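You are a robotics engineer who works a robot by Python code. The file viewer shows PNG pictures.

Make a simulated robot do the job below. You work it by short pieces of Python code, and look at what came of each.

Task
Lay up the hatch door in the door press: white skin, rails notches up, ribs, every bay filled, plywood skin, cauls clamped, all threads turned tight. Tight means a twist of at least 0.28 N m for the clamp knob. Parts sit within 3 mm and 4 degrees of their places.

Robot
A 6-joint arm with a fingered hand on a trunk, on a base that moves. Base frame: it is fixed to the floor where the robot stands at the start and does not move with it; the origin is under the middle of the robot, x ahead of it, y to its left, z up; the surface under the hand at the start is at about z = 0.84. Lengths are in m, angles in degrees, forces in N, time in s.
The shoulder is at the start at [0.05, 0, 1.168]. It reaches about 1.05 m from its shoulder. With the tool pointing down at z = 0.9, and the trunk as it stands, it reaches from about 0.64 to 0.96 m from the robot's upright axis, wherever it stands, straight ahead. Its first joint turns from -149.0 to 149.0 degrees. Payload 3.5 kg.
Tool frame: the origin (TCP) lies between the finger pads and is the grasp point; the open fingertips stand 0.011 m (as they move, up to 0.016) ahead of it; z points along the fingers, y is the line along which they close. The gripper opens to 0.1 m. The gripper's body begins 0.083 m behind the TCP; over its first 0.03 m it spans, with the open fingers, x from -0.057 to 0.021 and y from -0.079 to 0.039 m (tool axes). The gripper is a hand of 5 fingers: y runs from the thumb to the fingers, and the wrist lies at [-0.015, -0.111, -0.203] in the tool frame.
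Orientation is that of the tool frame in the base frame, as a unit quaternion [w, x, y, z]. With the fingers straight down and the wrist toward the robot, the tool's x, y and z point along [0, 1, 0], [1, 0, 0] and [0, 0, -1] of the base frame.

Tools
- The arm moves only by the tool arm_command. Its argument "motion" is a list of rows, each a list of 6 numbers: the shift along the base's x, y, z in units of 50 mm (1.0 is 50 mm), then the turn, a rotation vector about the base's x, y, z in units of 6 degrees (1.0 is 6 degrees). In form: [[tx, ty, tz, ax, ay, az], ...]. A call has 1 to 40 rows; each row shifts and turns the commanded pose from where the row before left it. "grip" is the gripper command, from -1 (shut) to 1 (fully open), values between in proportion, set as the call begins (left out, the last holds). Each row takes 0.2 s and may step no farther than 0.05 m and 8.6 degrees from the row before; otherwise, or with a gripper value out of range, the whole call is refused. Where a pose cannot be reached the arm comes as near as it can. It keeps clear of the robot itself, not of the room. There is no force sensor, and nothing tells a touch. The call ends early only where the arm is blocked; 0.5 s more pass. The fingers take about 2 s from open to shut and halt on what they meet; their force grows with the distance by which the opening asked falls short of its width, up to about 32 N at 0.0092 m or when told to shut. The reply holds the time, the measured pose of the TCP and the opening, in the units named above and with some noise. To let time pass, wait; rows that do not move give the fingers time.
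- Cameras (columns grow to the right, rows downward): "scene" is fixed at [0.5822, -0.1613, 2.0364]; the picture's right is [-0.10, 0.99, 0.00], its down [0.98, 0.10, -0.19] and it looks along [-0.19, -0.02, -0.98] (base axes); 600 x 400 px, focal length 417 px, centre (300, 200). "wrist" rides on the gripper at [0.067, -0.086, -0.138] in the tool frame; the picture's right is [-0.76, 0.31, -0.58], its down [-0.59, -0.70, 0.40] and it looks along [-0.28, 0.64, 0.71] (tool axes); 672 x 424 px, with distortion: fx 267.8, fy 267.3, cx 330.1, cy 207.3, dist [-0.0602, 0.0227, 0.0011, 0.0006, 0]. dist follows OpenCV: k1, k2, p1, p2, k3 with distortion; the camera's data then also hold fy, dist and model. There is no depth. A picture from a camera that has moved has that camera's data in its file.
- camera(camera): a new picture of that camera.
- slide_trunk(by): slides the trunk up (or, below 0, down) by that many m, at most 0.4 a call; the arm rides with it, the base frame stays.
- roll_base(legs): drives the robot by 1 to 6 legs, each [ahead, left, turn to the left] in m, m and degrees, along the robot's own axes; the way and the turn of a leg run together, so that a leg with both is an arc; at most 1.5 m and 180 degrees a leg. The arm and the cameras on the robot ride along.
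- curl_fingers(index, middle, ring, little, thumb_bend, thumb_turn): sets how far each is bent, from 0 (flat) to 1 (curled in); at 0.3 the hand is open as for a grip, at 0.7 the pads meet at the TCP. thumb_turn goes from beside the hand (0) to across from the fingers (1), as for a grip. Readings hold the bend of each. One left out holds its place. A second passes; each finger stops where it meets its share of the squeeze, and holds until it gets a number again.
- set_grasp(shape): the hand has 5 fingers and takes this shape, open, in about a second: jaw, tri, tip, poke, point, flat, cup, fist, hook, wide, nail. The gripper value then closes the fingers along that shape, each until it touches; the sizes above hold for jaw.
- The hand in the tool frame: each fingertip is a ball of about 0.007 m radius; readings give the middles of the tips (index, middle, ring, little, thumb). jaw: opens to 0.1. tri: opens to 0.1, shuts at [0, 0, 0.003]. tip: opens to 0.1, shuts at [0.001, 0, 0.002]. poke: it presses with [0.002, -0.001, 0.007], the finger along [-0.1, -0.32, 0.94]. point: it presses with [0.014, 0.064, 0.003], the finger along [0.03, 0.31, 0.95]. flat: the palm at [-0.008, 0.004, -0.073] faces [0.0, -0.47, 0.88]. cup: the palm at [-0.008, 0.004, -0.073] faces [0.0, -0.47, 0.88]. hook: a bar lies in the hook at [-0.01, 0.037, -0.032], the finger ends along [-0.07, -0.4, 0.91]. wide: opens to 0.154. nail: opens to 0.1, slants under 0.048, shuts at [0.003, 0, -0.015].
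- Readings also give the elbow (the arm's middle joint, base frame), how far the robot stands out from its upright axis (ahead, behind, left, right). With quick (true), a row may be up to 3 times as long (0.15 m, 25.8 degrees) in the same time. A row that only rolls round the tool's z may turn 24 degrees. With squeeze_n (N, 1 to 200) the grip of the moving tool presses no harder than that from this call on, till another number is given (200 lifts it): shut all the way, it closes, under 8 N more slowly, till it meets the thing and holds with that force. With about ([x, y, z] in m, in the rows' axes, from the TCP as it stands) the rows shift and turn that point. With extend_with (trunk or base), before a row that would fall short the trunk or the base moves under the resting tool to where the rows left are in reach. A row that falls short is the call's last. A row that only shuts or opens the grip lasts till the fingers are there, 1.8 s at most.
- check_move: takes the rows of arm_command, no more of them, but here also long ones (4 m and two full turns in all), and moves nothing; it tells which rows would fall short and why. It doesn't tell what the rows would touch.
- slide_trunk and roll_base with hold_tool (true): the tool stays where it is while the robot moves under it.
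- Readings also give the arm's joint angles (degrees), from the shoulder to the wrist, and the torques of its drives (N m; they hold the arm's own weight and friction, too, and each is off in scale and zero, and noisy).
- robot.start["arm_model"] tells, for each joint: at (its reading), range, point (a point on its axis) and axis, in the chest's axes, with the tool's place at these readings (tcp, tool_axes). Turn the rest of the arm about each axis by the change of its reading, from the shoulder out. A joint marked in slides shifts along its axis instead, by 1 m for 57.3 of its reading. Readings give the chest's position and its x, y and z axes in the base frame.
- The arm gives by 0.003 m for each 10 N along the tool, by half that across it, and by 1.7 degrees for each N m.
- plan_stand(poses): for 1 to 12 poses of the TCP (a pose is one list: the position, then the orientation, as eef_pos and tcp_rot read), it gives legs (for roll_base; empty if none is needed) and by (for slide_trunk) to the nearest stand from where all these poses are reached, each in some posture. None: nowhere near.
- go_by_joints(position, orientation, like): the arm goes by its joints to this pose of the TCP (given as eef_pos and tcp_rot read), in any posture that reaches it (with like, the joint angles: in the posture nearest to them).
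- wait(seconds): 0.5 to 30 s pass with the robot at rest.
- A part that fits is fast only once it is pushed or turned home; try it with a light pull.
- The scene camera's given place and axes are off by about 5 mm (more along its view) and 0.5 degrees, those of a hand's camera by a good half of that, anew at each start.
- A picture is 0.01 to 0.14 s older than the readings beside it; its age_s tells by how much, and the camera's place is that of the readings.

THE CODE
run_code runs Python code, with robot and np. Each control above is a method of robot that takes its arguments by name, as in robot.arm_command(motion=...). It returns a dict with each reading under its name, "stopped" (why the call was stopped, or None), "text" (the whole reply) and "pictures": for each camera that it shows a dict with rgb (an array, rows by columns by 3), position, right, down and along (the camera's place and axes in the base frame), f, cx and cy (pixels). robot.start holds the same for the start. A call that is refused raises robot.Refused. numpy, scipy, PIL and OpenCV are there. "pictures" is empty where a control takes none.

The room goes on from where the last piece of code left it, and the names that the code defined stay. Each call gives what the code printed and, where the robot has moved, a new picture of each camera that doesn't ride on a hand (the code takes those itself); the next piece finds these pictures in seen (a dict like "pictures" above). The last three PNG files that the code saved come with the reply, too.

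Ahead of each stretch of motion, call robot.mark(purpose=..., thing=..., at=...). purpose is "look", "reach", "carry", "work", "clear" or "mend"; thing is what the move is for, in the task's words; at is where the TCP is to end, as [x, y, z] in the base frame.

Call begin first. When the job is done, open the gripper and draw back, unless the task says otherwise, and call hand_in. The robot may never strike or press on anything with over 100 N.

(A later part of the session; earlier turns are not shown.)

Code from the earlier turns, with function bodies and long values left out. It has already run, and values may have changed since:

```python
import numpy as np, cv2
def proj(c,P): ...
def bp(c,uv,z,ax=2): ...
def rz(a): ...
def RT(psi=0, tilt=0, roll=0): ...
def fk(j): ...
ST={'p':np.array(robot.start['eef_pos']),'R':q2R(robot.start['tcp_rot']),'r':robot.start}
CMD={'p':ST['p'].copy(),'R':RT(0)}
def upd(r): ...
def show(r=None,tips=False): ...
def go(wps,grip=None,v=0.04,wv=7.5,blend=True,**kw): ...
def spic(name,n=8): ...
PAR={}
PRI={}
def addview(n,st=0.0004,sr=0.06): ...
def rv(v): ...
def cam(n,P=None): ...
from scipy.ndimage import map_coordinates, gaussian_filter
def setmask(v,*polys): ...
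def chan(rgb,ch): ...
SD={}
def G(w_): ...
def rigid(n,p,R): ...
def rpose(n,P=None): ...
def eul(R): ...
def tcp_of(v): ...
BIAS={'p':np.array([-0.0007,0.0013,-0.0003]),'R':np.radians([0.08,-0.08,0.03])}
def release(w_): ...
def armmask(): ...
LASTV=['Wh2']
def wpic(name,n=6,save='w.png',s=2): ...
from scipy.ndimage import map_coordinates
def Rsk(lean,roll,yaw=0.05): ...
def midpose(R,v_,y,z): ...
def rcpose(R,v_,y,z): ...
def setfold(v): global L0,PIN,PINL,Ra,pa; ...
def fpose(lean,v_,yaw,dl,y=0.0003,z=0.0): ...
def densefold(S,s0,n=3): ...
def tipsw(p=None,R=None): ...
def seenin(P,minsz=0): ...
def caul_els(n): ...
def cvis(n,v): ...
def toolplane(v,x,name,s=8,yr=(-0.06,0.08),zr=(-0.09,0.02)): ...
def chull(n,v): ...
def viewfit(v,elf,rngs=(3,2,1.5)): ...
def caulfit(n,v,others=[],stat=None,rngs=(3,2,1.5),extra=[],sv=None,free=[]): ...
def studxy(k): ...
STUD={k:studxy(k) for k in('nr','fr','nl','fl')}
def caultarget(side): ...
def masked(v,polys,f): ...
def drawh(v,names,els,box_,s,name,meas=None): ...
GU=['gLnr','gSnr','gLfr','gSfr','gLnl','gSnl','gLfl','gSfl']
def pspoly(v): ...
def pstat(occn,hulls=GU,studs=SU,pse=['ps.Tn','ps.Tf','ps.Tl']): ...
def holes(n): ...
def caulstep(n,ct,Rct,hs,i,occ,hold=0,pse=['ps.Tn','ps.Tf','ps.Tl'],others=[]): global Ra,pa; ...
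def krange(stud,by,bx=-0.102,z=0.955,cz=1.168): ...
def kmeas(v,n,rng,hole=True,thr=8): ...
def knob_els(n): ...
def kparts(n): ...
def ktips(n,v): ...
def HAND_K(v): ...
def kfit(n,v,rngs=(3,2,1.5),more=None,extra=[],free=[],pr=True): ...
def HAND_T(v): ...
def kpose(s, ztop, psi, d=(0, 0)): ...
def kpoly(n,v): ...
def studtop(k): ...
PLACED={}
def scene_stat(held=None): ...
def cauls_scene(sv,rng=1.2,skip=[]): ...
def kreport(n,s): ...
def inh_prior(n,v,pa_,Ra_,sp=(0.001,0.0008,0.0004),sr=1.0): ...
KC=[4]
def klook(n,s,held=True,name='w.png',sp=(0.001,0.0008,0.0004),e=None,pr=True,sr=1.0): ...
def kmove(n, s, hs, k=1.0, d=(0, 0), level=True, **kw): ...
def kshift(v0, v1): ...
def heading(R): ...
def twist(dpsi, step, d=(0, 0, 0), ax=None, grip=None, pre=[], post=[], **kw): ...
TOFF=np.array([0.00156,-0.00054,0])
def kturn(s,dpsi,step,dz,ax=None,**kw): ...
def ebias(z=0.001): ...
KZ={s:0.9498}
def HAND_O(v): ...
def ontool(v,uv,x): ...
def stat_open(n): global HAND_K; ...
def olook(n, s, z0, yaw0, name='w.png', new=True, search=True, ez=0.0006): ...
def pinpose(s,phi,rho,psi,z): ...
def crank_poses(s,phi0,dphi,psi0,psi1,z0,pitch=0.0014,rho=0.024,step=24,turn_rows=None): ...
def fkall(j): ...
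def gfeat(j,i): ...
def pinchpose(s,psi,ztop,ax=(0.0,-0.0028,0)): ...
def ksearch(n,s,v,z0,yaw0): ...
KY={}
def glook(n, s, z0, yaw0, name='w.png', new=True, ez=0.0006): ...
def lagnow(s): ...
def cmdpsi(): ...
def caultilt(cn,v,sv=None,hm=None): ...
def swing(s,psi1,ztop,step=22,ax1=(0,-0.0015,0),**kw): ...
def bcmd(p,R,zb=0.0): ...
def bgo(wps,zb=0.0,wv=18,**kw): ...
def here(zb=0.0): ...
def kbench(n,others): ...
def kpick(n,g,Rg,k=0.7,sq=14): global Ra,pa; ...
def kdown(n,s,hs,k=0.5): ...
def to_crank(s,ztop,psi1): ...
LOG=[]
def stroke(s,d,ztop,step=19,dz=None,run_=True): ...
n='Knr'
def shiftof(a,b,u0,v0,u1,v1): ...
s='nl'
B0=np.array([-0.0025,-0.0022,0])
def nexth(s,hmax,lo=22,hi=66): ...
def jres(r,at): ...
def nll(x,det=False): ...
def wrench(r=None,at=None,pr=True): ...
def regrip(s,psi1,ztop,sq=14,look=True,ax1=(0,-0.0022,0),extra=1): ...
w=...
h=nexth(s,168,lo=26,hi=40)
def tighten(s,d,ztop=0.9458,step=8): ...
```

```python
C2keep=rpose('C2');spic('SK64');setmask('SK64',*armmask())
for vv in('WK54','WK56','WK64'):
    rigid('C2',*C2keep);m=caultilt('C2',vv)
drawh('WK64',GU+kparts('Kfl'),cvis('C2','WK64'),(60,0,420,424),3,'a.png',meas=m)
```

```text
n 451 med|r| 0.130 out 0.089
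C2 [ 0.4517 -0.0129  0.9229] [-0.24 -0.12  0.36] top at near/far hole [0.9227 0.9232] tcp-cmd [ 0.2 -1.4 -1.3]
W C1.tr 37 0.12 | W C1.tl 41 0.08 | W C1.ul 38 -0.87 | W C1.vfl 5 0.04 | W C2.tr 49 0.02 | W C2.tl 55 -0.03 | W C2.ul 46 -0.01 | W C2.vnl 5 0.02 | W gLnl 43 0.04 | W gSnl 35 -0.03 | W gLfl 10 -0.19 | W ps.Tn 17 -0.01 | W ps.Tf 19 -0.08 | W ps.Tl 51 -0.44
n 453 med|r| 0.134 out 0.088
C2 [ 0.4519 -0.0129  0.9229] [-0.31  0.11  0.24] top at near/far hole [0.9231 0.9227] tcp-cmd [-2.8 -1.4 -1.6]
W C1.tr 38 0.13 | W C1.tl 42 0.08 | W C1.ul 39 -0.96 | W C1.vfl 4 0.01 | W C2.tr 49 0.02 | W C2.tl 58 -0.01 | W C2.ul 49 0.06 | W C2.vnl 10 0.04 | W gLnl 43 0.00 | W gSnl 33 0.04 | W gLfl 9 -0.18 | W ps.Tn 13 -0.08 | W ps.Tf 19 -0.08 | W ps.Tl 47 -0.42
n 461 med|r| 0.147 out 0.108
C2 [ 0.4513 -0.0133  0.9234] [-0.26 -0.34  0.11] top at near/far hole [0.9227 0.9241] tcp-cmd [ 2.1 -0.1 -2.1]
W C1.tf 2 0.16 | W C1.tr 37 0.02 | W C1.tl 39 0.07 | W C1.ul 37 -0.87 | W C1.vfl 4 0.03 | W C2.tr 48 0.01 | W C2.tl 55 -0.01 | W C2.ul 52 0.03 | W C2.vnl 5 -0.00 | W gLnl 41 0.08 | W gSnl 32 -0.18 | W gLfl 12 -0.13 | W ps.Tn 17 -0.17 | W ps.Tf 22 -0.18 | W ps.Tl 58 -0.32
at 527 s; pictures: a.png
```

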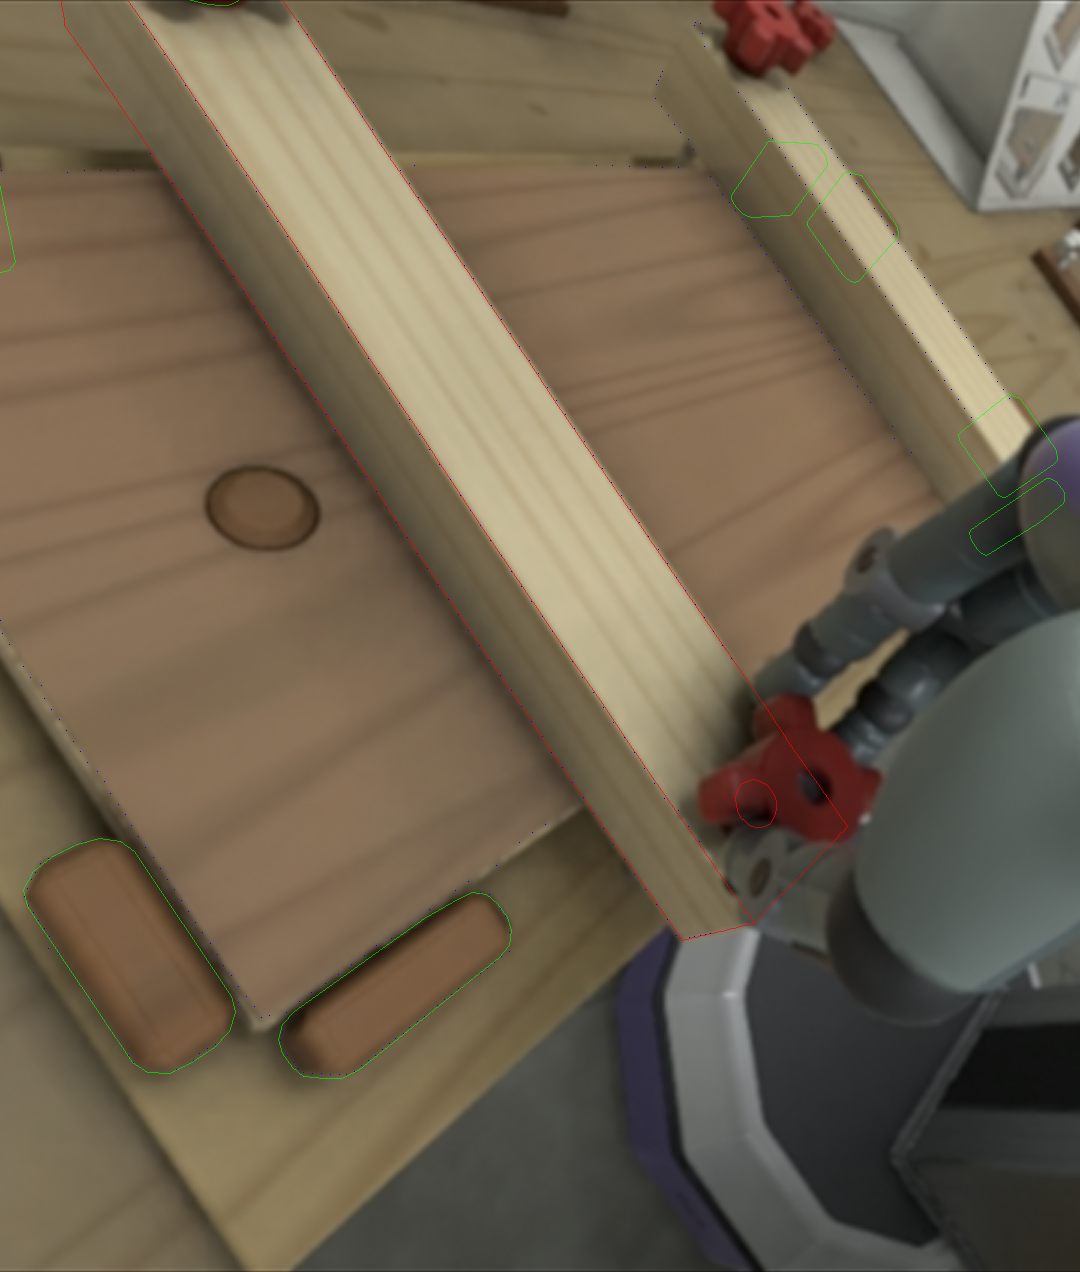

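```python
h=nexth(s,168,lo=26,hi=40);print(h,(KY[s]-h)%90);ZB=-0.0012
regrip(s,h,0.9452,sq=28,look=False,extra=2)
for i in range(4):
    dk,tw=tighten(s,-46.5,ztop=0.9448,step=12)
    if tw>0.3 or dk>-34: break
```

```text
121.0 26.329999999999927
  pinch t 534.3 w 0.0239 [[0.0082, 0.0206, 0.0044], [-0.0071, 0.0107, 0.0013], [0.004, -0.0201, 0.001]]
  F [ 5.3 -1.1  1.1] M [-0.04  0.03] twist cw -0.06 +- 0.09
  axis trim [-0.3  0.5  0. ]
  t 535.5 tq [4.71, 20.03, -0.27, 1.25, -0.07, 2.24, -0.03] [[0.0101, 0.0199, 0.0025], [-0.0071, 0.0107, 0.0013], [0.0017, -0.0205, 0.0008]]
  F [ 6.1 -0.4  3.9] M [-0.04 -0.05] twist cw 0.29 +- 0.10
WK65 knob top 0.9449 (sd 0.28) yaw -1693.9 hand 74.5 | tcp-cmd [-5.9 -2.  -1.8] model [-4.1 -2.3  0.6] w 0.0236
tips rel knob (tool x,y, down) [[11.6, 22.7, 6.2], [-5.6, 13.5, 5.1], [3.2, -17.7, 4.7]] lobe angle to pinch 31.6
  => hand -46, knob -41.3, twist 0.29
  axis trim [0. 0. 0.]
  t 536.7 tq [5.59, 18.61, 0.05, -3.41, -1.97, -0.05, 0.1] [[0.0101, 0.0199, 0.0025], [-0.0075, 0.0115, 0.0027], [0.0017, -0.0205, 0.0008]]
  F [ 2.6 -7.3  5.5] M [-0.07 -0.03] twist cw 0.56 +- 0.11
WK66 knob top 0.9447 (sd 0.25) yaw -1737.9 hand 28.0 | tcp-cmd [-4.2  0.3 -2.2] model [-3.7 -1.1  0.6] w 0.0233
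tips rel knob (tool x,y, down) [[11.7, 23.1, 6.2], [-5.9, 14.8, 6.6], [3.2, -17.3, 4.9]] lobe angle to pinch 34.1
  => hand -46, knob -44.0, twist 0.56
at 537 s; pictures: scene, w.png
```

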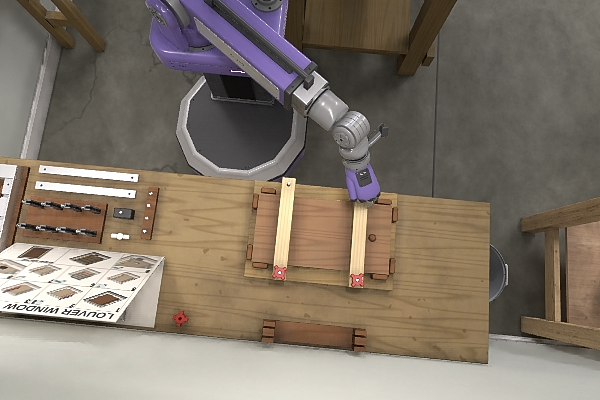

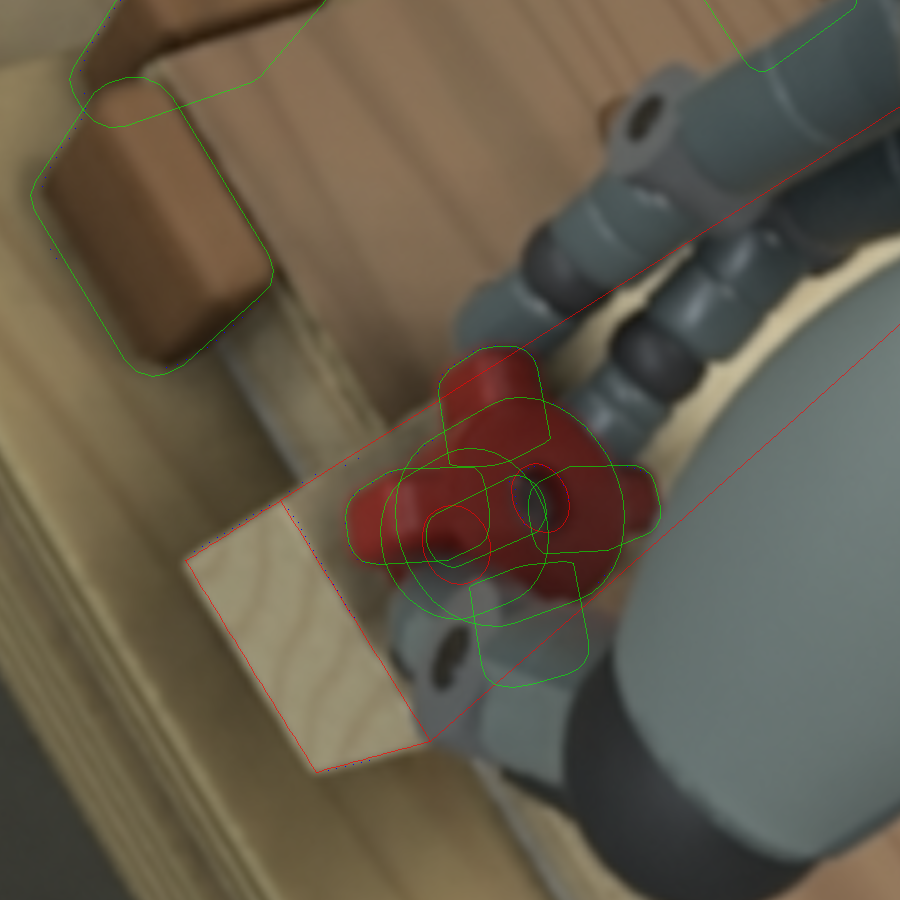

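```python
def holdread(k=2):
    tq=[ST['r']['joint torques']]
    for i in range(k): r=robot.wait(seconds=0.5);upd(r);tq.append(r['joint torques'])
    print(np.array(tq));r=dict(r);r['joint torques']=np.mean(tq,0);return wrench(r)
holdread()
```

```text
[[ 5.590e+00  1.861e+01  5.000e-02 -3.410e+00 -1.970e+00 -5.000e-02
   1.000e-01]
 [ 4.130e+00  1.819e+01 -5.000e-02 -2.630e+00 -1.480e+00  3.500e-01
   2.100e-01]
 [ 6.420e+00  1.780e+01  1.000e-02 -4.950e+00 -2.080e+00 -4.500e-01
  -1.100e-01]]
  F [ 2.  -7.3  5.1] M [-0.03 -0.05] twist cw 0.50 +- 0.11
at 538 s; pictures: scene
```

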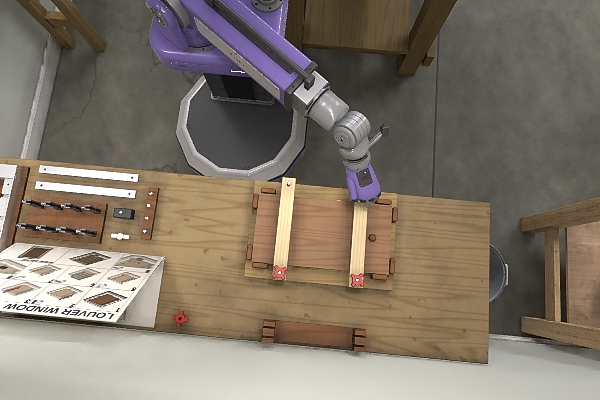

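```python
KZ['nl']=0.9447
def hop(s1,h1,B1,zb1,via=None,w_=0.046):
    global B0,ZB
    p,R=here(ZB);robot.mark(purpose='clear',thing='clamp knob',at=[float(p[0]),float(p[1]),0.97]);release(w_)
    w=[(CMD['p']+[0,0,0.024],CMD['R'],0.012)];h0=cmdpsi();B0=np.array(B1);ZB=zb1
    pg,Rg=pinchpose(s1,h1,KZ[s1],(0,-0.0018,0));robot.mark(purpose='reach',thing='clamp knob',at=[float(x) for x in pg])
    mid=(CMD['p']+pg)/2;mid[2]=0.982
    w+=[(mid,rv(-BIAS['R'])@RT((h0+h1)/2),0.035),(pg+[0,0,0.028],Rg,0.03),(pg,Rg,0.009)]
    go(w,wv=8.4);wrench()
s='fl';n=PLACED[s];h=nexth(s,122,lo=26,hi=40);print(h)
hop(s,h,(-0.0014,-0.0027,0),0.0006)
glook(n,s,KZ[s],KY[s],name='a.png')
```

```text
117.0
t 539.4 w 0.0479
t 543.7 p [0.5658, -0.0085, 0.9405] err mm [-4.2 -1.7 -1.7] deg [ 0.22  0.34 -0.1 ] w 0.0475 stop None
  j [-29.6, 88.2, 0.0, 17.3, 37.5, -86.9, -88.8] tq [2.18, 24.49, 0.04, -0.47, 1.27, -0.06, 0.0] base [-0.1007, -0.4879, 0.1] chest z 1.1686
  F [-0.1  0.3 -0.1] M [-0.05 -0.  ] twist cw 0.04 +- 0.09
WK67 knob top 0.9459 (sd 0.28) yaw -216.6 hand 116.5 | tcp-cmd [-4.2 -4.1 -1.7] model [-2.6 -3.9  0.6] w 0.0475
tips rel knob (tool x,y, down) [[10.3, 33.3, 9.0], [-7.4, 32.2, 8.6], [2.0, -28.3, 8.5]] lobe angle to pinch 26.9
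at 544 s; pictures: scene, a.png
```

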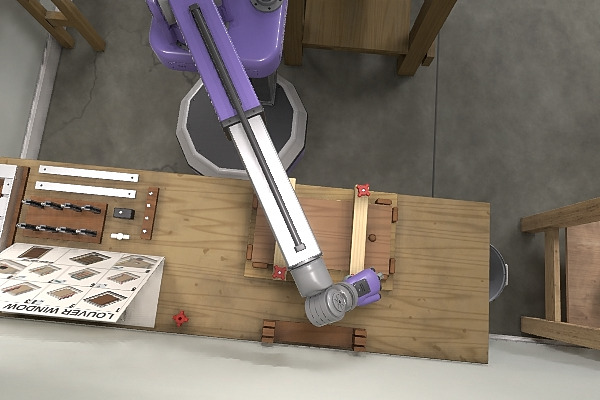

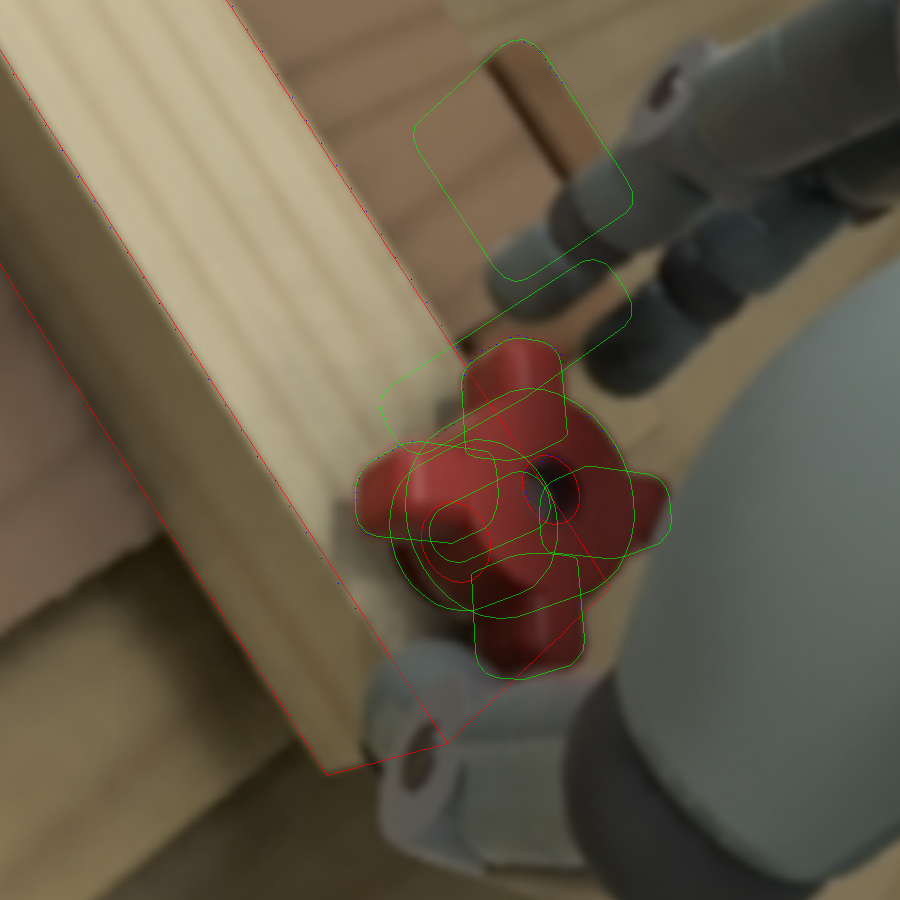

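```python
ZB=-0.0003
r=robot.arm_command(motion=[[0.]*6]*3,grip=-1,squeeze_n=26);upd(r);print(r['gripper_width'],[r['fingertips'][i] for i in(0,1,4)]);wrench()
def tighten(s,d,ztop=0.9452,step=8,dz=None,exp=None):
    y0=KY[s];n=PLACED[s];robot.mark(purpose='work',thing='clamp knob',at=[float(STUD[s][0]),float(STUD[s][1]),float(ztop-0.0035)])
    kturn(s,d,step,0.00125*d/360 if dz is None else dz,quiet=True);LOG.append(('tight',ST['r']));print('  t',ST['r']['time_s'],'tq',ST['r']['joint torques'],[ST['r']['fingertips'][i] for i in(0,1,4)]);w=wrench()
    glook(n,s,ztop,y0+d+min(12,abs(d)*0.4));print('  => hand %.0f, knob %.1f, twist %.2f'%(d,KY[s]-y0,-w[5]));return KY[s]-y0,-w[5]
dk,tw=tighten(s,-105,ztop=0.9457,step=17.5,dz=0.0004)
if tw<0.3 and dk<-92: dk,tw=tighten(s,-64-cmdpsi(),ztop=0.9455,step=15.5)
```

```text
0.0237 [[0.0093, 0.0188, 0.0043], [-0.0094, 0.0109, 0.0034], [0.0013, -0.0213, 0.0022]]
  F [ 2.6 -1.7  1.8] M [-0.    0.03] twist cw -0.05 +- 0.09
  axis trim [-0.5  0.9  0.4]
  t 547.2 tq [2.83, 24.53, -0.1, -4.39, -0.4, -0.2, -0.16] [[0.0086, 0.02, 0.0038], [-0.0078, 0.0084, 0.0028], [0.0055, -0.0193, 0.0012]]
  F [-5.  -4.5  5.4] M [0.03 0.1 ] twist cw 0.03 +- 0.10
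WK68 knob top 0.9465 (sd 0.24) yaw -330.4 hand 11.6 | tcp-cmd [-2.3  1.  -2.4] model [-2.2 -1.3  0.6] w 0.0211
tips rel knob (tool x,y, down) [[10.8, 23.2, 9.7], [-5.6, 11.6, 9.0], [7.7, -16.1, 7.7]] lobe angle to pinch 18.0
  => hand -105, knob -113.7, twist 0.03
  axis trim [ 0.   0.  -0.3]
  t 548.5 tq [1.6, 25.54, -0.1, -7.27, -0.68, -3.23, -0.35] [[0.0105, 0.0195, 0.0029], [-0.0084, 0.0104, 0.0028], [0.0023, -0.0191, 0.0016]]
  F [-10.6  -6.3   4.9] M [ 0.06 -0.02] twist cw 0.10 +- 0.09
WK69 knob top 0.9459 (sd 0.30) yaw -396.9 hand -63.7 | tcp-cmd [ 1.8 -0.  -1.9] model [-0.2 -1.5  0.6] w 0.0206
tips rel knob (tool x,y, down) [[12.8, 21.9, 8.1], [-6.1, 12.8, 8.2], [4.6, -16.7, 7.2]] lobe angle to pinch 26.8
  => hand -76, knob -66.6, twist 0.10
at 549 s; pictures: scene, w.png
```

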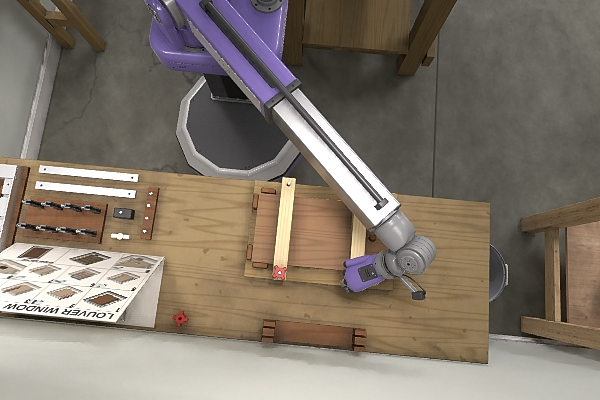

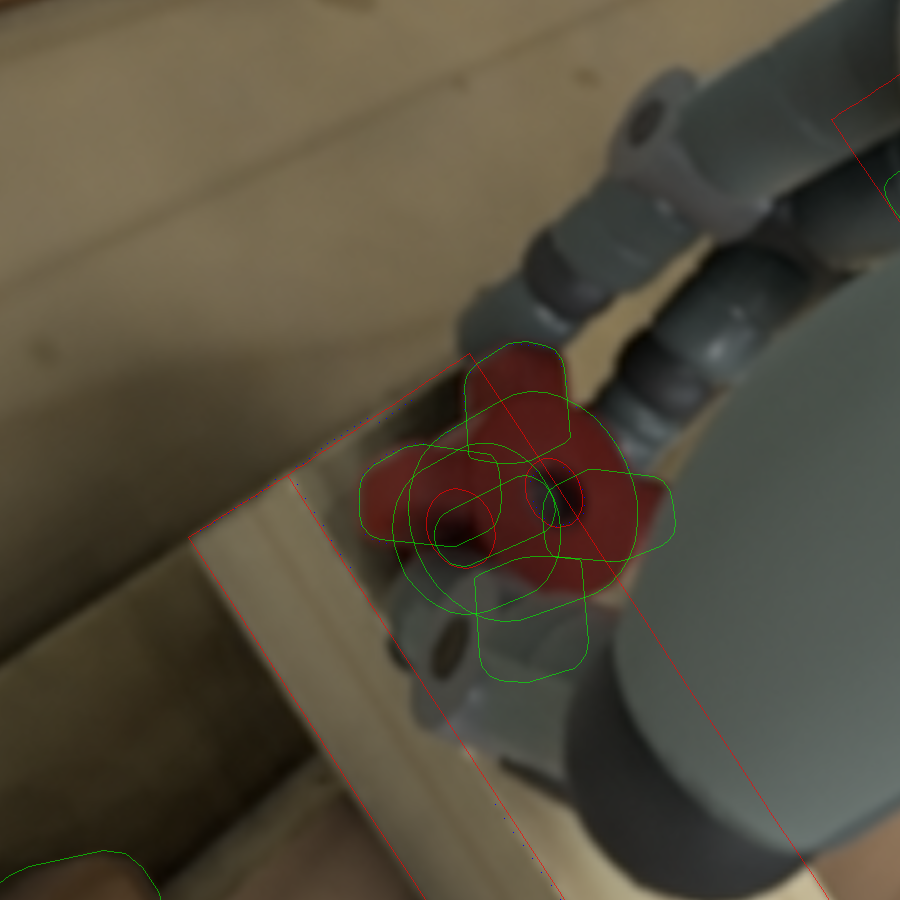

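```python
pa=np.array([-0.0013,-0.003,-0.0035])
h=nexth(s,122,lo=24,hi=40);print(h,(KY[s]-h)%90)
regrip(s,h,0.9457,sq=26,look=False,extra=2,ax1=(-0.0005,-0.0022,0))
d=(-64-h)/4
for i in range(4):
    dk,tw=tighten(s,d,ztop=0.9452,step=15.5)
    if tw>0.3 or dk>d+12: break
```

```text
119.0 24.06000000000006
  pinch t 554.4 w 0.028 [[0.0089, 0.0203, 0.004], [-0.0087, 0.0121, 0.0034], [-0.0001, -0.0287, 0.0017]]
  F [ 2.5 -1.5 -0.2] M [ 0.   -0.03] twist cw -0.02 +- 0.09
  axis trim [-1.1  0.3 -0.2]
  t 555.5 tq [4.51, 21.28, 0.05, -3.11, 0.0, -0.37, -0.13] [[0.0086, 0.0183, 0.0039], [-0.0076, 0.01, 0.0035], [0.0018, -0.0211, 0.0023]]
  F [-1.7 -6.  -0.6] M [0.03 0.02] twist cw -0.00 +- 0.10
WK70 knob top 0.9467 (sd 0.29) yaw -438.2 hand 73.1 | tcp-cmd [-3.9 -0.8 -1.2] model [-3.  -2.8  0.6] w 0.0186
tips rel knob (tool x,y, down) [[11.2, 22.7, 9.4], [-5.0, 14.4, 9.0], [4.4, -16.7, 7.9]] lobe angle to pinch 28.8
  => hand -46, knob -41.2, twist -0.00
  axis trim [ 0.   0.  -0.2]
  t 556.5 tq [5.7, 22.01, -0.02, -4.66, -1.36, -0.34, -0.3] [[0.0079, 0.019, 0.0041], [-0.0111, 0.0091, 0.0027], [0.0014, -0.0204, 0.002]]
  F [-2.1 -8.9  2.4] M [-0.02 -0.06] twist cw 0.12 +- 0.11
WK71 knob top 0.9454 (sd 0.30) yaw -487.6 hand 27.3 | tcp-cmd [-2.6  0.8 -1.7] model [-2.6 -1.6  0.6] w 0.0176
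tips rel knob (tool x,y, down) [[11.3, 23.1, 8.8], [-7.7, 13.2, 7.6], [4.7, -16.3, 7.2]] lobe angle to pinch 25.1
  => hand -46, knob -49.4, twist 0.12
  axis trim [ 0.   0.  -0.2]
  t 557.5 tq [2.81, 19.67, -0.08, -6.46, -0.84, -2.12, -0.28] [[0.0081, 0.0178, 0.0045], [-0.0111, 0.0091, 0.0027], [0.0014, -0.0204, 0.002]]
  F [-7.8 -7.1 -0.7] M [-0.07 -0.13] twist cw 0.25 +- 0.09
WK72 knob top 0.9460 (sd 0.24) yaw -532.8 hand -18.0 | tcp-cmd [ 0.5  1.2 -0.7] model [-1.4 -1.   0.6] w 0.0176
tips rel knob (tool x,y, down) [[11.8, 21.8, 8.8], [-7.4, 13.0, 7.5], [5.0, -16.5, 7.0]] lobe angle to pinch 25.2
  => hand -46, knob -45.2, twist 0.25
  axis trim [ 0.   0.  -0.2]
  t 558.5 tq [-3.53, 17.27, 0.2, -13.64, 2.7, -6.04, -0.79] [[0.0098, 0.0136, 0.0037], [-0.0105, 0.0104, 0.0043], [-0.0041, -0.0227, 0.0015]]
  F [-26.4  -7.2  -3.8] M [ 0.01 -0.13] twist cw 0.39 +- 0.09
WK73 knob top 0.9467 (sd 0.44) yaw -547.3 hand -63.6 | tcp-cmd [ 1.8  0.1 -0.1] model [-0.2 -1.5  0.6] w 0.0156
tips rel knob (tool x,y, down) [[13.7, 16.2, 8.4], [-6.6, 13.0, 9.4], [-0.2, -20.2, 6.6]] lobe angle to pinch 56.3
  => hand -46, knob -14.5, twist 0.39
at 559 s; pictures: scene, w.png
```

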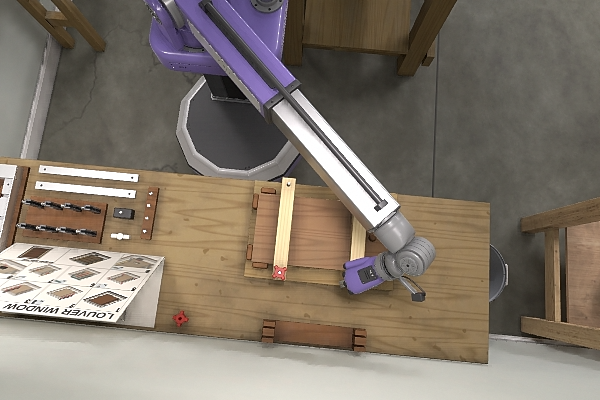

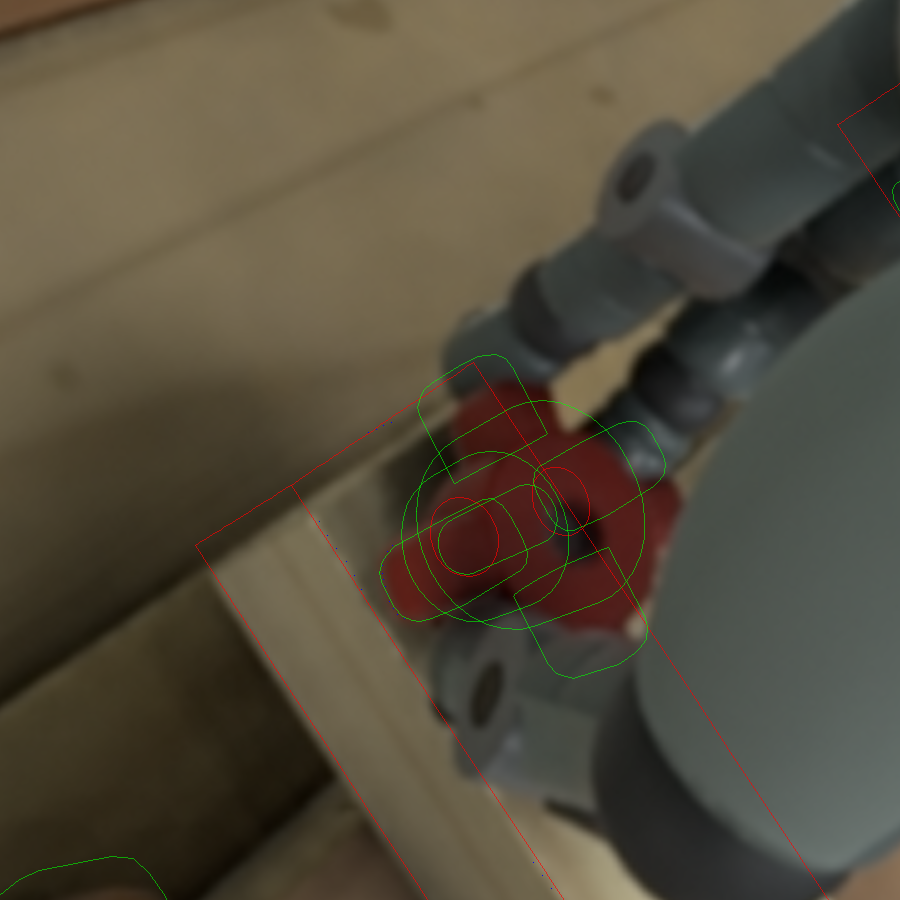

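```python
show();v='WK73';best=None
for k in range(3): PAR[v+'_t%d'%k]=0;PAR[v+'_r%d'%k]=0
print('camera-data tcp - cmd',np.round((tcp_of(v)[0]-CMD['p'])*1e3,1))
c=cam(v);q=bp(c,np.array([[220+572/5,160+532/5]]),0.9452)[0];dd=STUD[s][:2]-q[:2];print(dd)
for k in range(2): PAR[v+'_t%d'%k]=dd[k];PRI[v+'_t%d'%k]=(dd[k],0.002)
rigid(n,np.r_[STUD[s][:2],0.9452],rz(-560));ksearch(n,s,v,0.9452,-560)
ex=[lambda P:np.r_[(P[n+'_p0']-STUD[s][0])/0.0002,(P[n+'_p1']-STUD[s][1])/0.0002,P[n+'_q0']/0.005,P[n+'_q1']/0.005]]
m=kfit(n,v,rngs=(3,2,1.5),more=scene_stat(None),extra=ex);ktips(n,v);print(np.round((tcp_of(v)[0]-CMD['p'])*1e3,1))
drawh(v,kparts(n)+GU,[n+'.h']+cvis('C2',v),(220,160,400,340),5,'w.png',meas=m)
```

```text
t 558.5 p [0.5746, -0.0147, 0.9405] err mm [ 3.7 -1.8 -1.4] deg [-0.01 -0.76  0.65] w 0.0156 stop None
  j [-45.6, 88.4, 0.0, 18.0, -35.9, -99.4, 106.9] tq [-3.53, 17.27, 0.2, -13.64, 2.7, -6.04, -0.79] base [-0.1005, -0.4879, 0.1] chest z 1.1671
camera-data tcp - cmd [ 3.6 -0.9 -1.1]
[2.45350727e-03 5.39255346e-05]
n 170 med|r| 0.178 out 0.088
Kfl [ 0.5681 -0.0123  0.9453] rpy [-1.4000e-01 -8.0000e-02  1.5942e+02] | in hand [-6.3 -5.3 -5.8] [-5.0000e-02 -1.0900e+00 -1.3698e+02] view [ 1.5 -0.1 -1.3] sd [0.1  0.18 0.33] [0.3 0.3 0.3]
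tips rel knob (tool x,y, down) [[16.3, 19.0, 9.0], [-4.0, 15.8, 9.9], [2.3, -17.4, 7.4]] lobe angle to pinch 43.0
[ 5.3 -1.3 -2.2]
at 559 s; pictures: w.png
```

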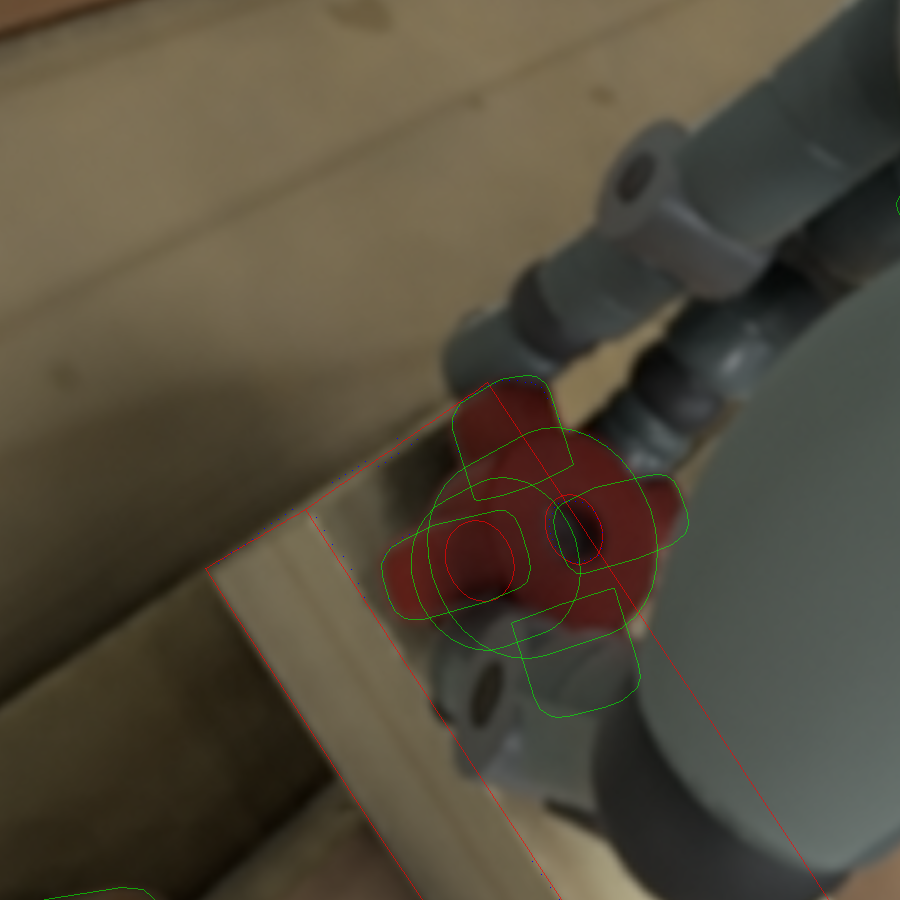

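```python
KY[s]=-560.6;ZB=-0.0012
regrip(s,46,0.9456,sq=30,look=True,extra=3,ax1=(-0.0003,-0.0022,0))
pa=np.array([-0.0008,-0.003,-0.0035])
dk,tw=tighten(s,-20,ztop=0.9452,step=7,dz=0);holdread(1)
```

```text
WK74 knob top 0.9451 (sd 0.29) yaw -560.5 hand 45.6 | tcp-cmd [-4.2 -1.  -2.4] model [-2.9 -2.   0.6] w 0.0502
tips rel knob (tool x,y, down) [[10.6, 33.2, 7.7], [-7.3, 33.9, 8.4], [1.6, -30.4, 7.5]] lobe angle to pinch 23.9
  pinch t 563.7 w 0.0262 [[0.0095, 0.0219, 0.0037], [-0.0086, 0.0118, 0.0026], [0.0028, -0.0188, 0.0013]]
  F [ 0.5 -2.1  1.6] M [0.12 0.04] twist cw -0.15 +- 0.11
  axis trim [0.2 0.9 0. ]
  t 564.9 tq [12.08, 24.28, 0.16, -2.52, -3.28, 0.43, -0.2] [[0.0091, 0.0181, 0.0028], [-0.0114, 0.0144, 0.0026], [-0.0023, -0.0177, 0.0007]]
  F [  7.3 -14.3   4.5] M [0.12 0.09] twist cw 0.43 +- 0.11
WK75 knob top 0.9454 (sd 0.29) yaw -560.8 hand 26.5 | tcp-cmd [-6.4  3.9 -2.6] model [-2.6 -1.5  0.6] w 0.0223
tips rel knob (tool x,y, down) [[16.3, 20.1, 7.2], [-4.2, 16.4, 7.1], [4.9, -15.7, 5.6]] lobe angle to pinch 42.7
  => hand -20, knob -0.3, twist 0.43
[[ 1.208e+01  2.428e+01  1.600e-01 -2.520e+00 -3.280e+00  4.300e-01
  -2.000e-01]
 [ 9.010e+00  2.357e+01 -8.000e-02 -1.670e+00 -2.450e+00  7.700e-01
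  -1.000e-02]]
  F [  6.4 -11.9   3.9] M [0.08 0.03] twist cw 0.47 +- 0.11
at 565 s; pictures: scene, a.png, w.png
```

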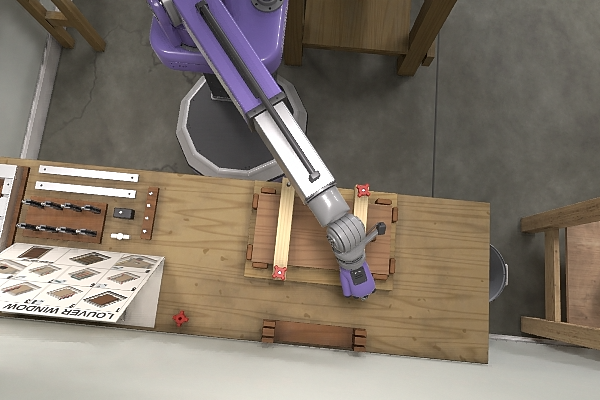

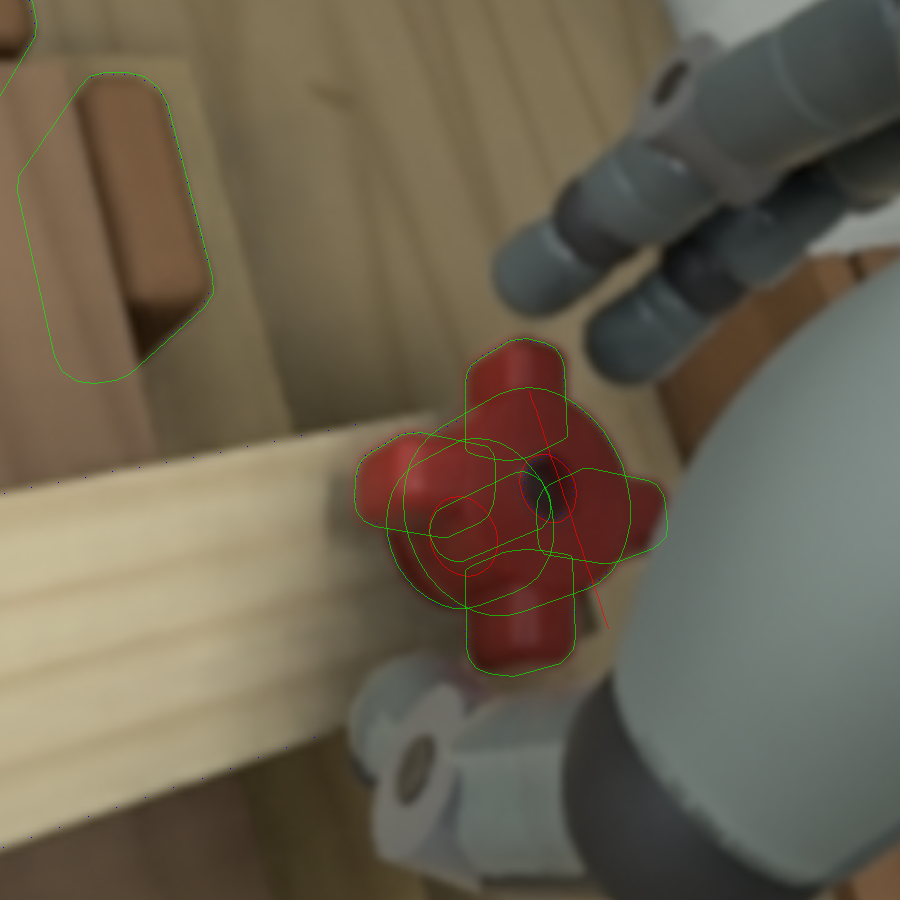

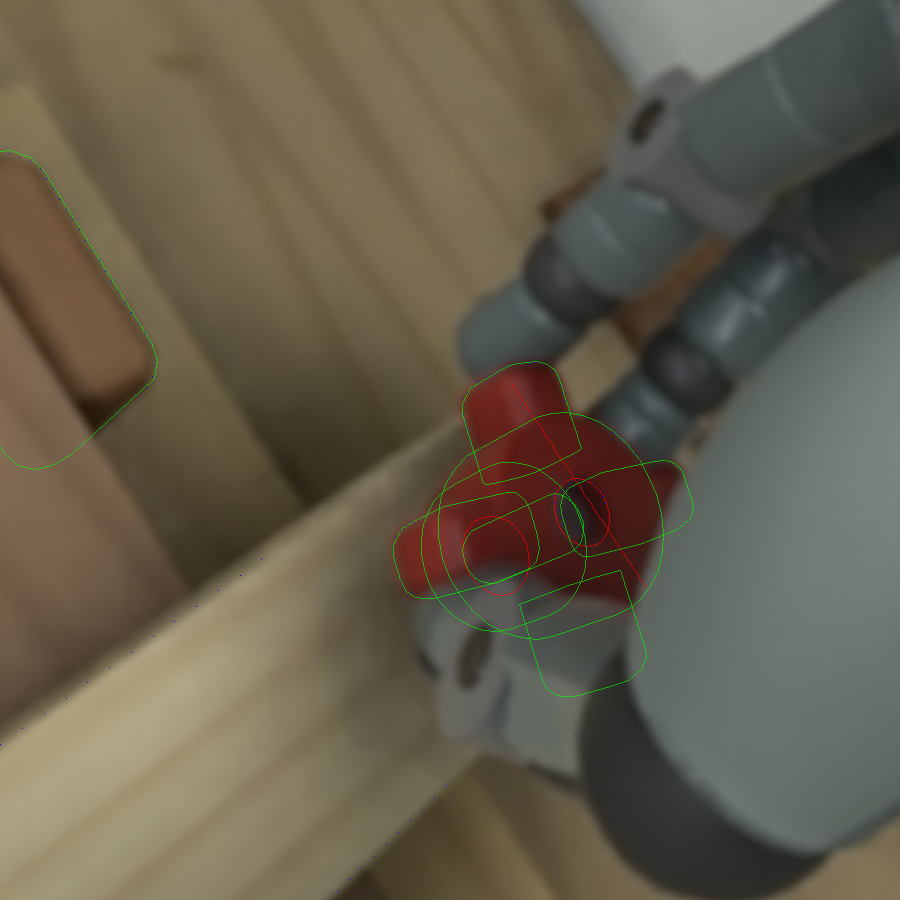

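```python
def glook(n,s,z0,yaw0,name='w.png',new=True,ez=None):
    if new: KC[0]+=1
    v='WK%d'%KC[0]
    if new: wpic(v,save=None)
    addview(v,0.002,0.15);setmask(v,HAND_T(v));t,R=tcp_of(v)
    # start from the dark bore, which marks the stud's axis
    c=cam(v);u0=proj(c,np.r_[STUD[s][:2],z0])[0];Rc=gaussian_filter(chan(c['rgb'],'R'),1.0);best=None;tt=np.linspace(0,2*np.pi,16,endpoint=False)
    ring=lambda r:proj(c,np.r_[STUD[s][:2],z0]+np.c_[r*np.cos(tt),r*np.sin(tt),0*tt])
    A,B=np.r_[ring(0.001),ring(0.0028)],np.r_[ring(0.0062),ring(0.008)]
    for du in np.arange(-9,9.1,1):
        for dv in np.arange(-9,9.1,1):
            sc=map_coordinates(Rc,(B+[du,dv]).T[::-1],order=1).mean()-map_coordinates(Rc,(A+[du,dv]).T[::-1],order=1).mean()
            if best is None or sc>best[0]: best=(sc,du,dv)
    dd=STUD[s][:2]-bp(c,np.array([u0+best[1:]]),z0)[0][:2]
    for k in range(2): PAR[v+'_t%d'%k]=dd[k]
    rigid(n,np.r_[STUD[s][:2],z0],rz(yaw0));ksearch(n,s,v,z0,yaw0)
    ex=[lambda P:np.r_[(P[n+'_p0']-STUD[s][0])/0.0002,(P[n+'_p1']-STUD[s][1])/0.0002,P[n+'_q0']/0.005,P[n+'_q1']/0.005]]
    m=kfit(n,v,rngs=(3,2,1.5),more=scene_stat(None),extra=ex,pr=False);p,Rn=rpose(n);t,R=tcp_of(v);LASTV[0]=v
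    y=eul(Rn)[2];KY[s]=yaw0+(y-yaw0+180)%360-180
    print(v,'knob top %.4f (sd %.2f) yaw %.1f hand %.1f'%(p[2],SD[n+'_p2']*1e3,KY[s],heading(R)),'| tcp-cmd',np.round((t-CMD['p'])*1e3,1),'model',np.round(ebias(ZB)*1e3,1),'w',ST['r']['gripper_width']);ktips(n,v)
    drawh(v,kparts(n)+GU+['tip'+k for k in STUD],[n+'.h']+cvis('C1',v)+cvis('C2',v),(220,160,400,340),5,name,meas=m);return v
dk,tw=tighten(s,-13,ztop=0.9452,step=6.5,dz=0);holdread(1)
```

```text
axis trim [0. 0. 0.]
  t 566.2 tq [18.75, 20.83, -0.01, -9.88, -6.24, -3.21, -0.48] [[0.0092, 0.016, 0.0021], [-0.0121, 0.0146, 0.0025], [-0.0077, -0.0181, -0.0001]]
  F [  4.9 -30.6   3.7] M [ 0.13 -0.09] twist cw 0.86 +- 0.10
WK76 knob top 0.9456 (sd 0.25) yaw -560.7 hand 14.4 | tcp-cmd [-6.   8.4 -2.2] model [-2.3 -1.3 -1.2] w 0.0186
tips rel knob (tool x,y, down) [[20.0, 17.8, 6.3], [-1.3, 16.4, 6.9], [3.1, -16.4, 4.7]] lobe angle to pinch 54.9
  => hand -13, knob 0.1, twist 0.86
[[ 1.875e+01  2.083e+01 -1.000e-02 -9.880e+00 -6.240e+00 -3.210e+00
  -4.800e-01]
 [ 1.969e+01  2.107e+01  4.000e-02 -1.065e+01 -6.590e+00 -3.670e+00
  -5.200e-01]]
  F [  4.8 -31.6   4. ] M [ 0.11 -0.07] twist cw 0.89 +- 0.10
at 567 s; pictures: scene, w.png
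```

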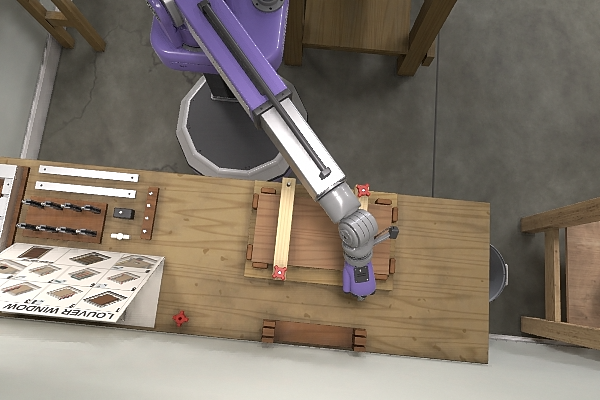

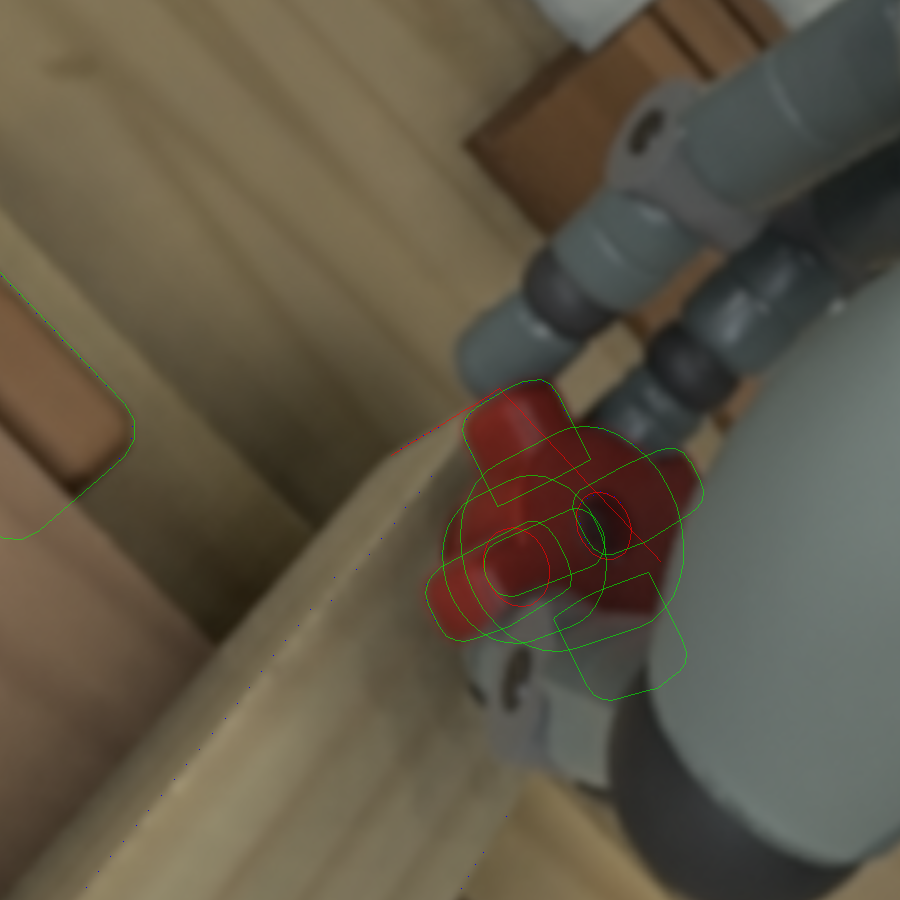

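```python
KZ['fl']=0.9452;KZ['nl']=0.9449
def hop(s1,h1,B1,zb1,w_=0.047,ease=0,s0=None):
    global B0,ZB
    p,R=here(ZB);robot.mark(purpose='clear',thing='clamp knob',at=[float(p[0]),float(p[1]),0.97])
    if ease: twist(ease,12,ax=pa+TOFF,grip=G(w_),hold=3,quiet=True);print('open',ST['r']['gripper_width'])
    else: release(w_)
    w=[(CMD['p']+[0,0,0.024],CMD['R'],0.012)];h0=cmdpsi();B0=np.array(B1);ZB=zb1
    pg,Rg=pinchpose(s1,h1,KZ[s1],(0,-0.0018,0));robot.mark(purpose='reach',thing='clamp knob',at=[float(x) for x in pg])
    mid=(CMD['p']+pg)/2;mid[2]=0.982
    w+=[(mid,rv(-BIAS['R'])@RT((h0+h1)/2),0.035),(pg+[0,0,0.028],Rg,0.03),(pg,Rg,0.009)]
    go(w,wv=8.4);wrench()
s='nl';n=PLACED[s];h=nexth(s,45,lo=26,hi=40);print(h)
hop(s,h,(-0.0025,-0.0020,0),-0.0012,ease=20)
glook(n,s,KZ[s],KY[s],name='a.png')
```

```text
36.0
open 0.0528
t 571.8 p [0.3351, -0.0118, 0.9393] err mm [-2.9 -1.6 -3.3] deg [ 0.   -0.31 -0.11] w 0.0485 stop None
  j [-52.8, 87.1, 0.0, 1.2, -13.0, -51.6, 21.9] tq [2.65, 15.66, -0.11, -1.22, -0.05, 0.98, -0.08] base [-0.1007, -0.4879, 0.1] chest z 1.1681
  F [ 0.2 -0.4 -0.6] M [0.12 0.  ] twist cw -0.08 +- 0.11
WK77 knob top 0.9451 (sd 0.23) yaw -1742.5 hand 35.6 | tcp-cmd [-3.5 -1.5 -3.1] model [-3.8 -1.  -1.2] w 0.0485
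tips rel knob (tool x,y, down) [[7.2, 33.5, 9.0], [-10.2, 32.4, 9.6], [-0.6, -29.8, 8.7]] lobe angle to pinch 21.9
at 572 s; pictures: scene, a.png
```

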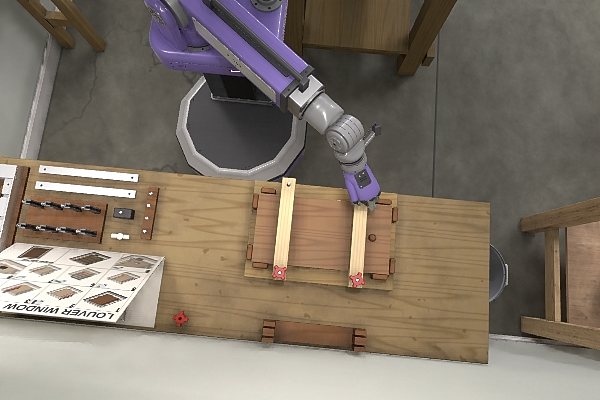

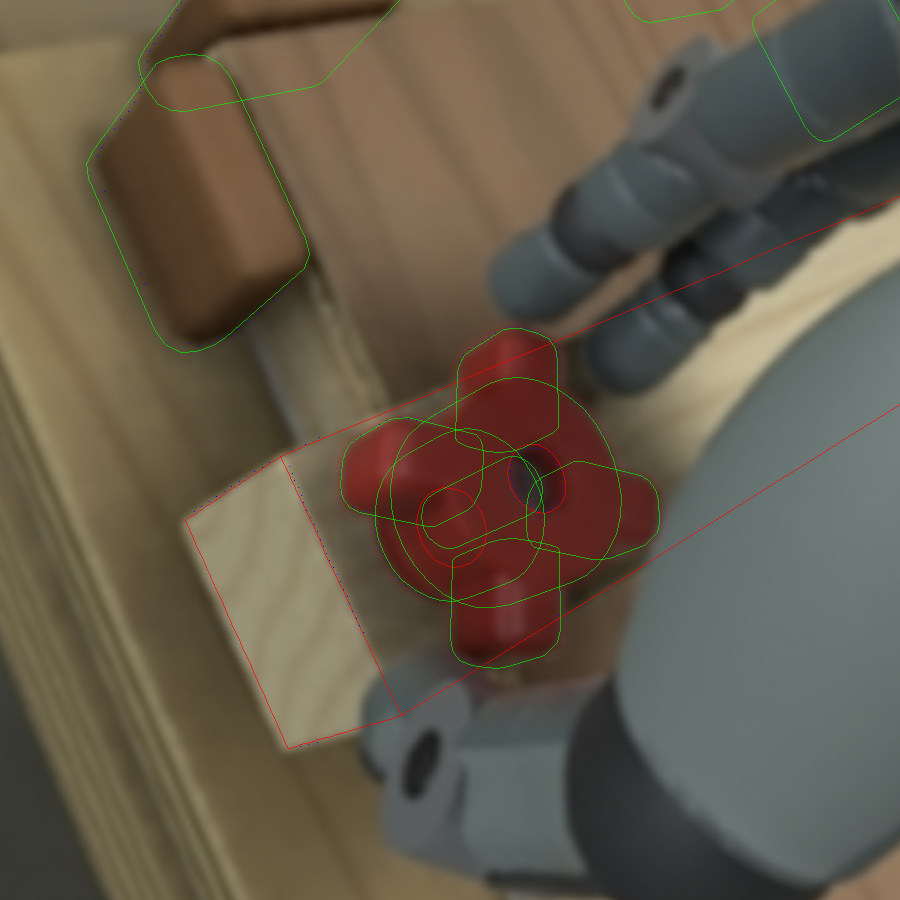

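```python
r=robot.arm_command(motion=[[0.]*6]*4,grip=-1,squeeze_n=30);upd(r);print(r['gripper_width'],[r['fingertips'][i] for i in(0,1,4)]);wrench()
for i in range(4):
    dk,tw=tighten(s,-20,ztop=0.9449,step=7,dz=0.0003 if i==0 else 0)
    if dk>-6: break
holdread(1)
```

```text
0.0204 [[0.0083, 0.0201, 0.0042], [-0.0076, 0.0095, 0.0025], [0.0053, -0.0196, 0.0015]]
  F [-1.5 -6.3 -0.2] M [0.06 0.  ] twist cw -0.02 +- 0.11
  axis trim [0.5 1.4 0.3]
  t 576.0 tq [8.06, 16.23, -0.08, -9.43, -2.96, -2.37, -0.21] [[0.0101, 0.0177, 0.004], [-0.0079, 0.0116, 0.0048], [0.0015, -0.0198, 0.0004]]
  F [  0.5 -17.8   5.8] M [ 0.2  -0.04] twist cw 0.47 +- 0.10
WK78 knob top 0.9449 (sd 0.26) yaw -1743.5 hand 16.6 | tcp-cmd [-4.7  2.9 -2.5] model [-3.4 -0.6 -1.2] w 0.0186
tips rel knob (tool x,y, down) [[14.5, 20.8, 8.3], [-3.5, 14.7, 9.3], [5.9, -16.7, 5.1]] lobe angle to pinch 39.9
  => hand -20, knob -1.0, twist 0.47
[[ 8.06 16.23 -0.08 -9.43 -2.96 -2.37 -0.21]
 [ 8.72 15.9   0.11 -8.57 -3.25 -2.56 -0.23]]
  F [  1.5 -17.7   4.8] M [ 0.16 -0.03] twist cw 0.51 +- 0.10
at 577 s; pictures: scene, w.png
```

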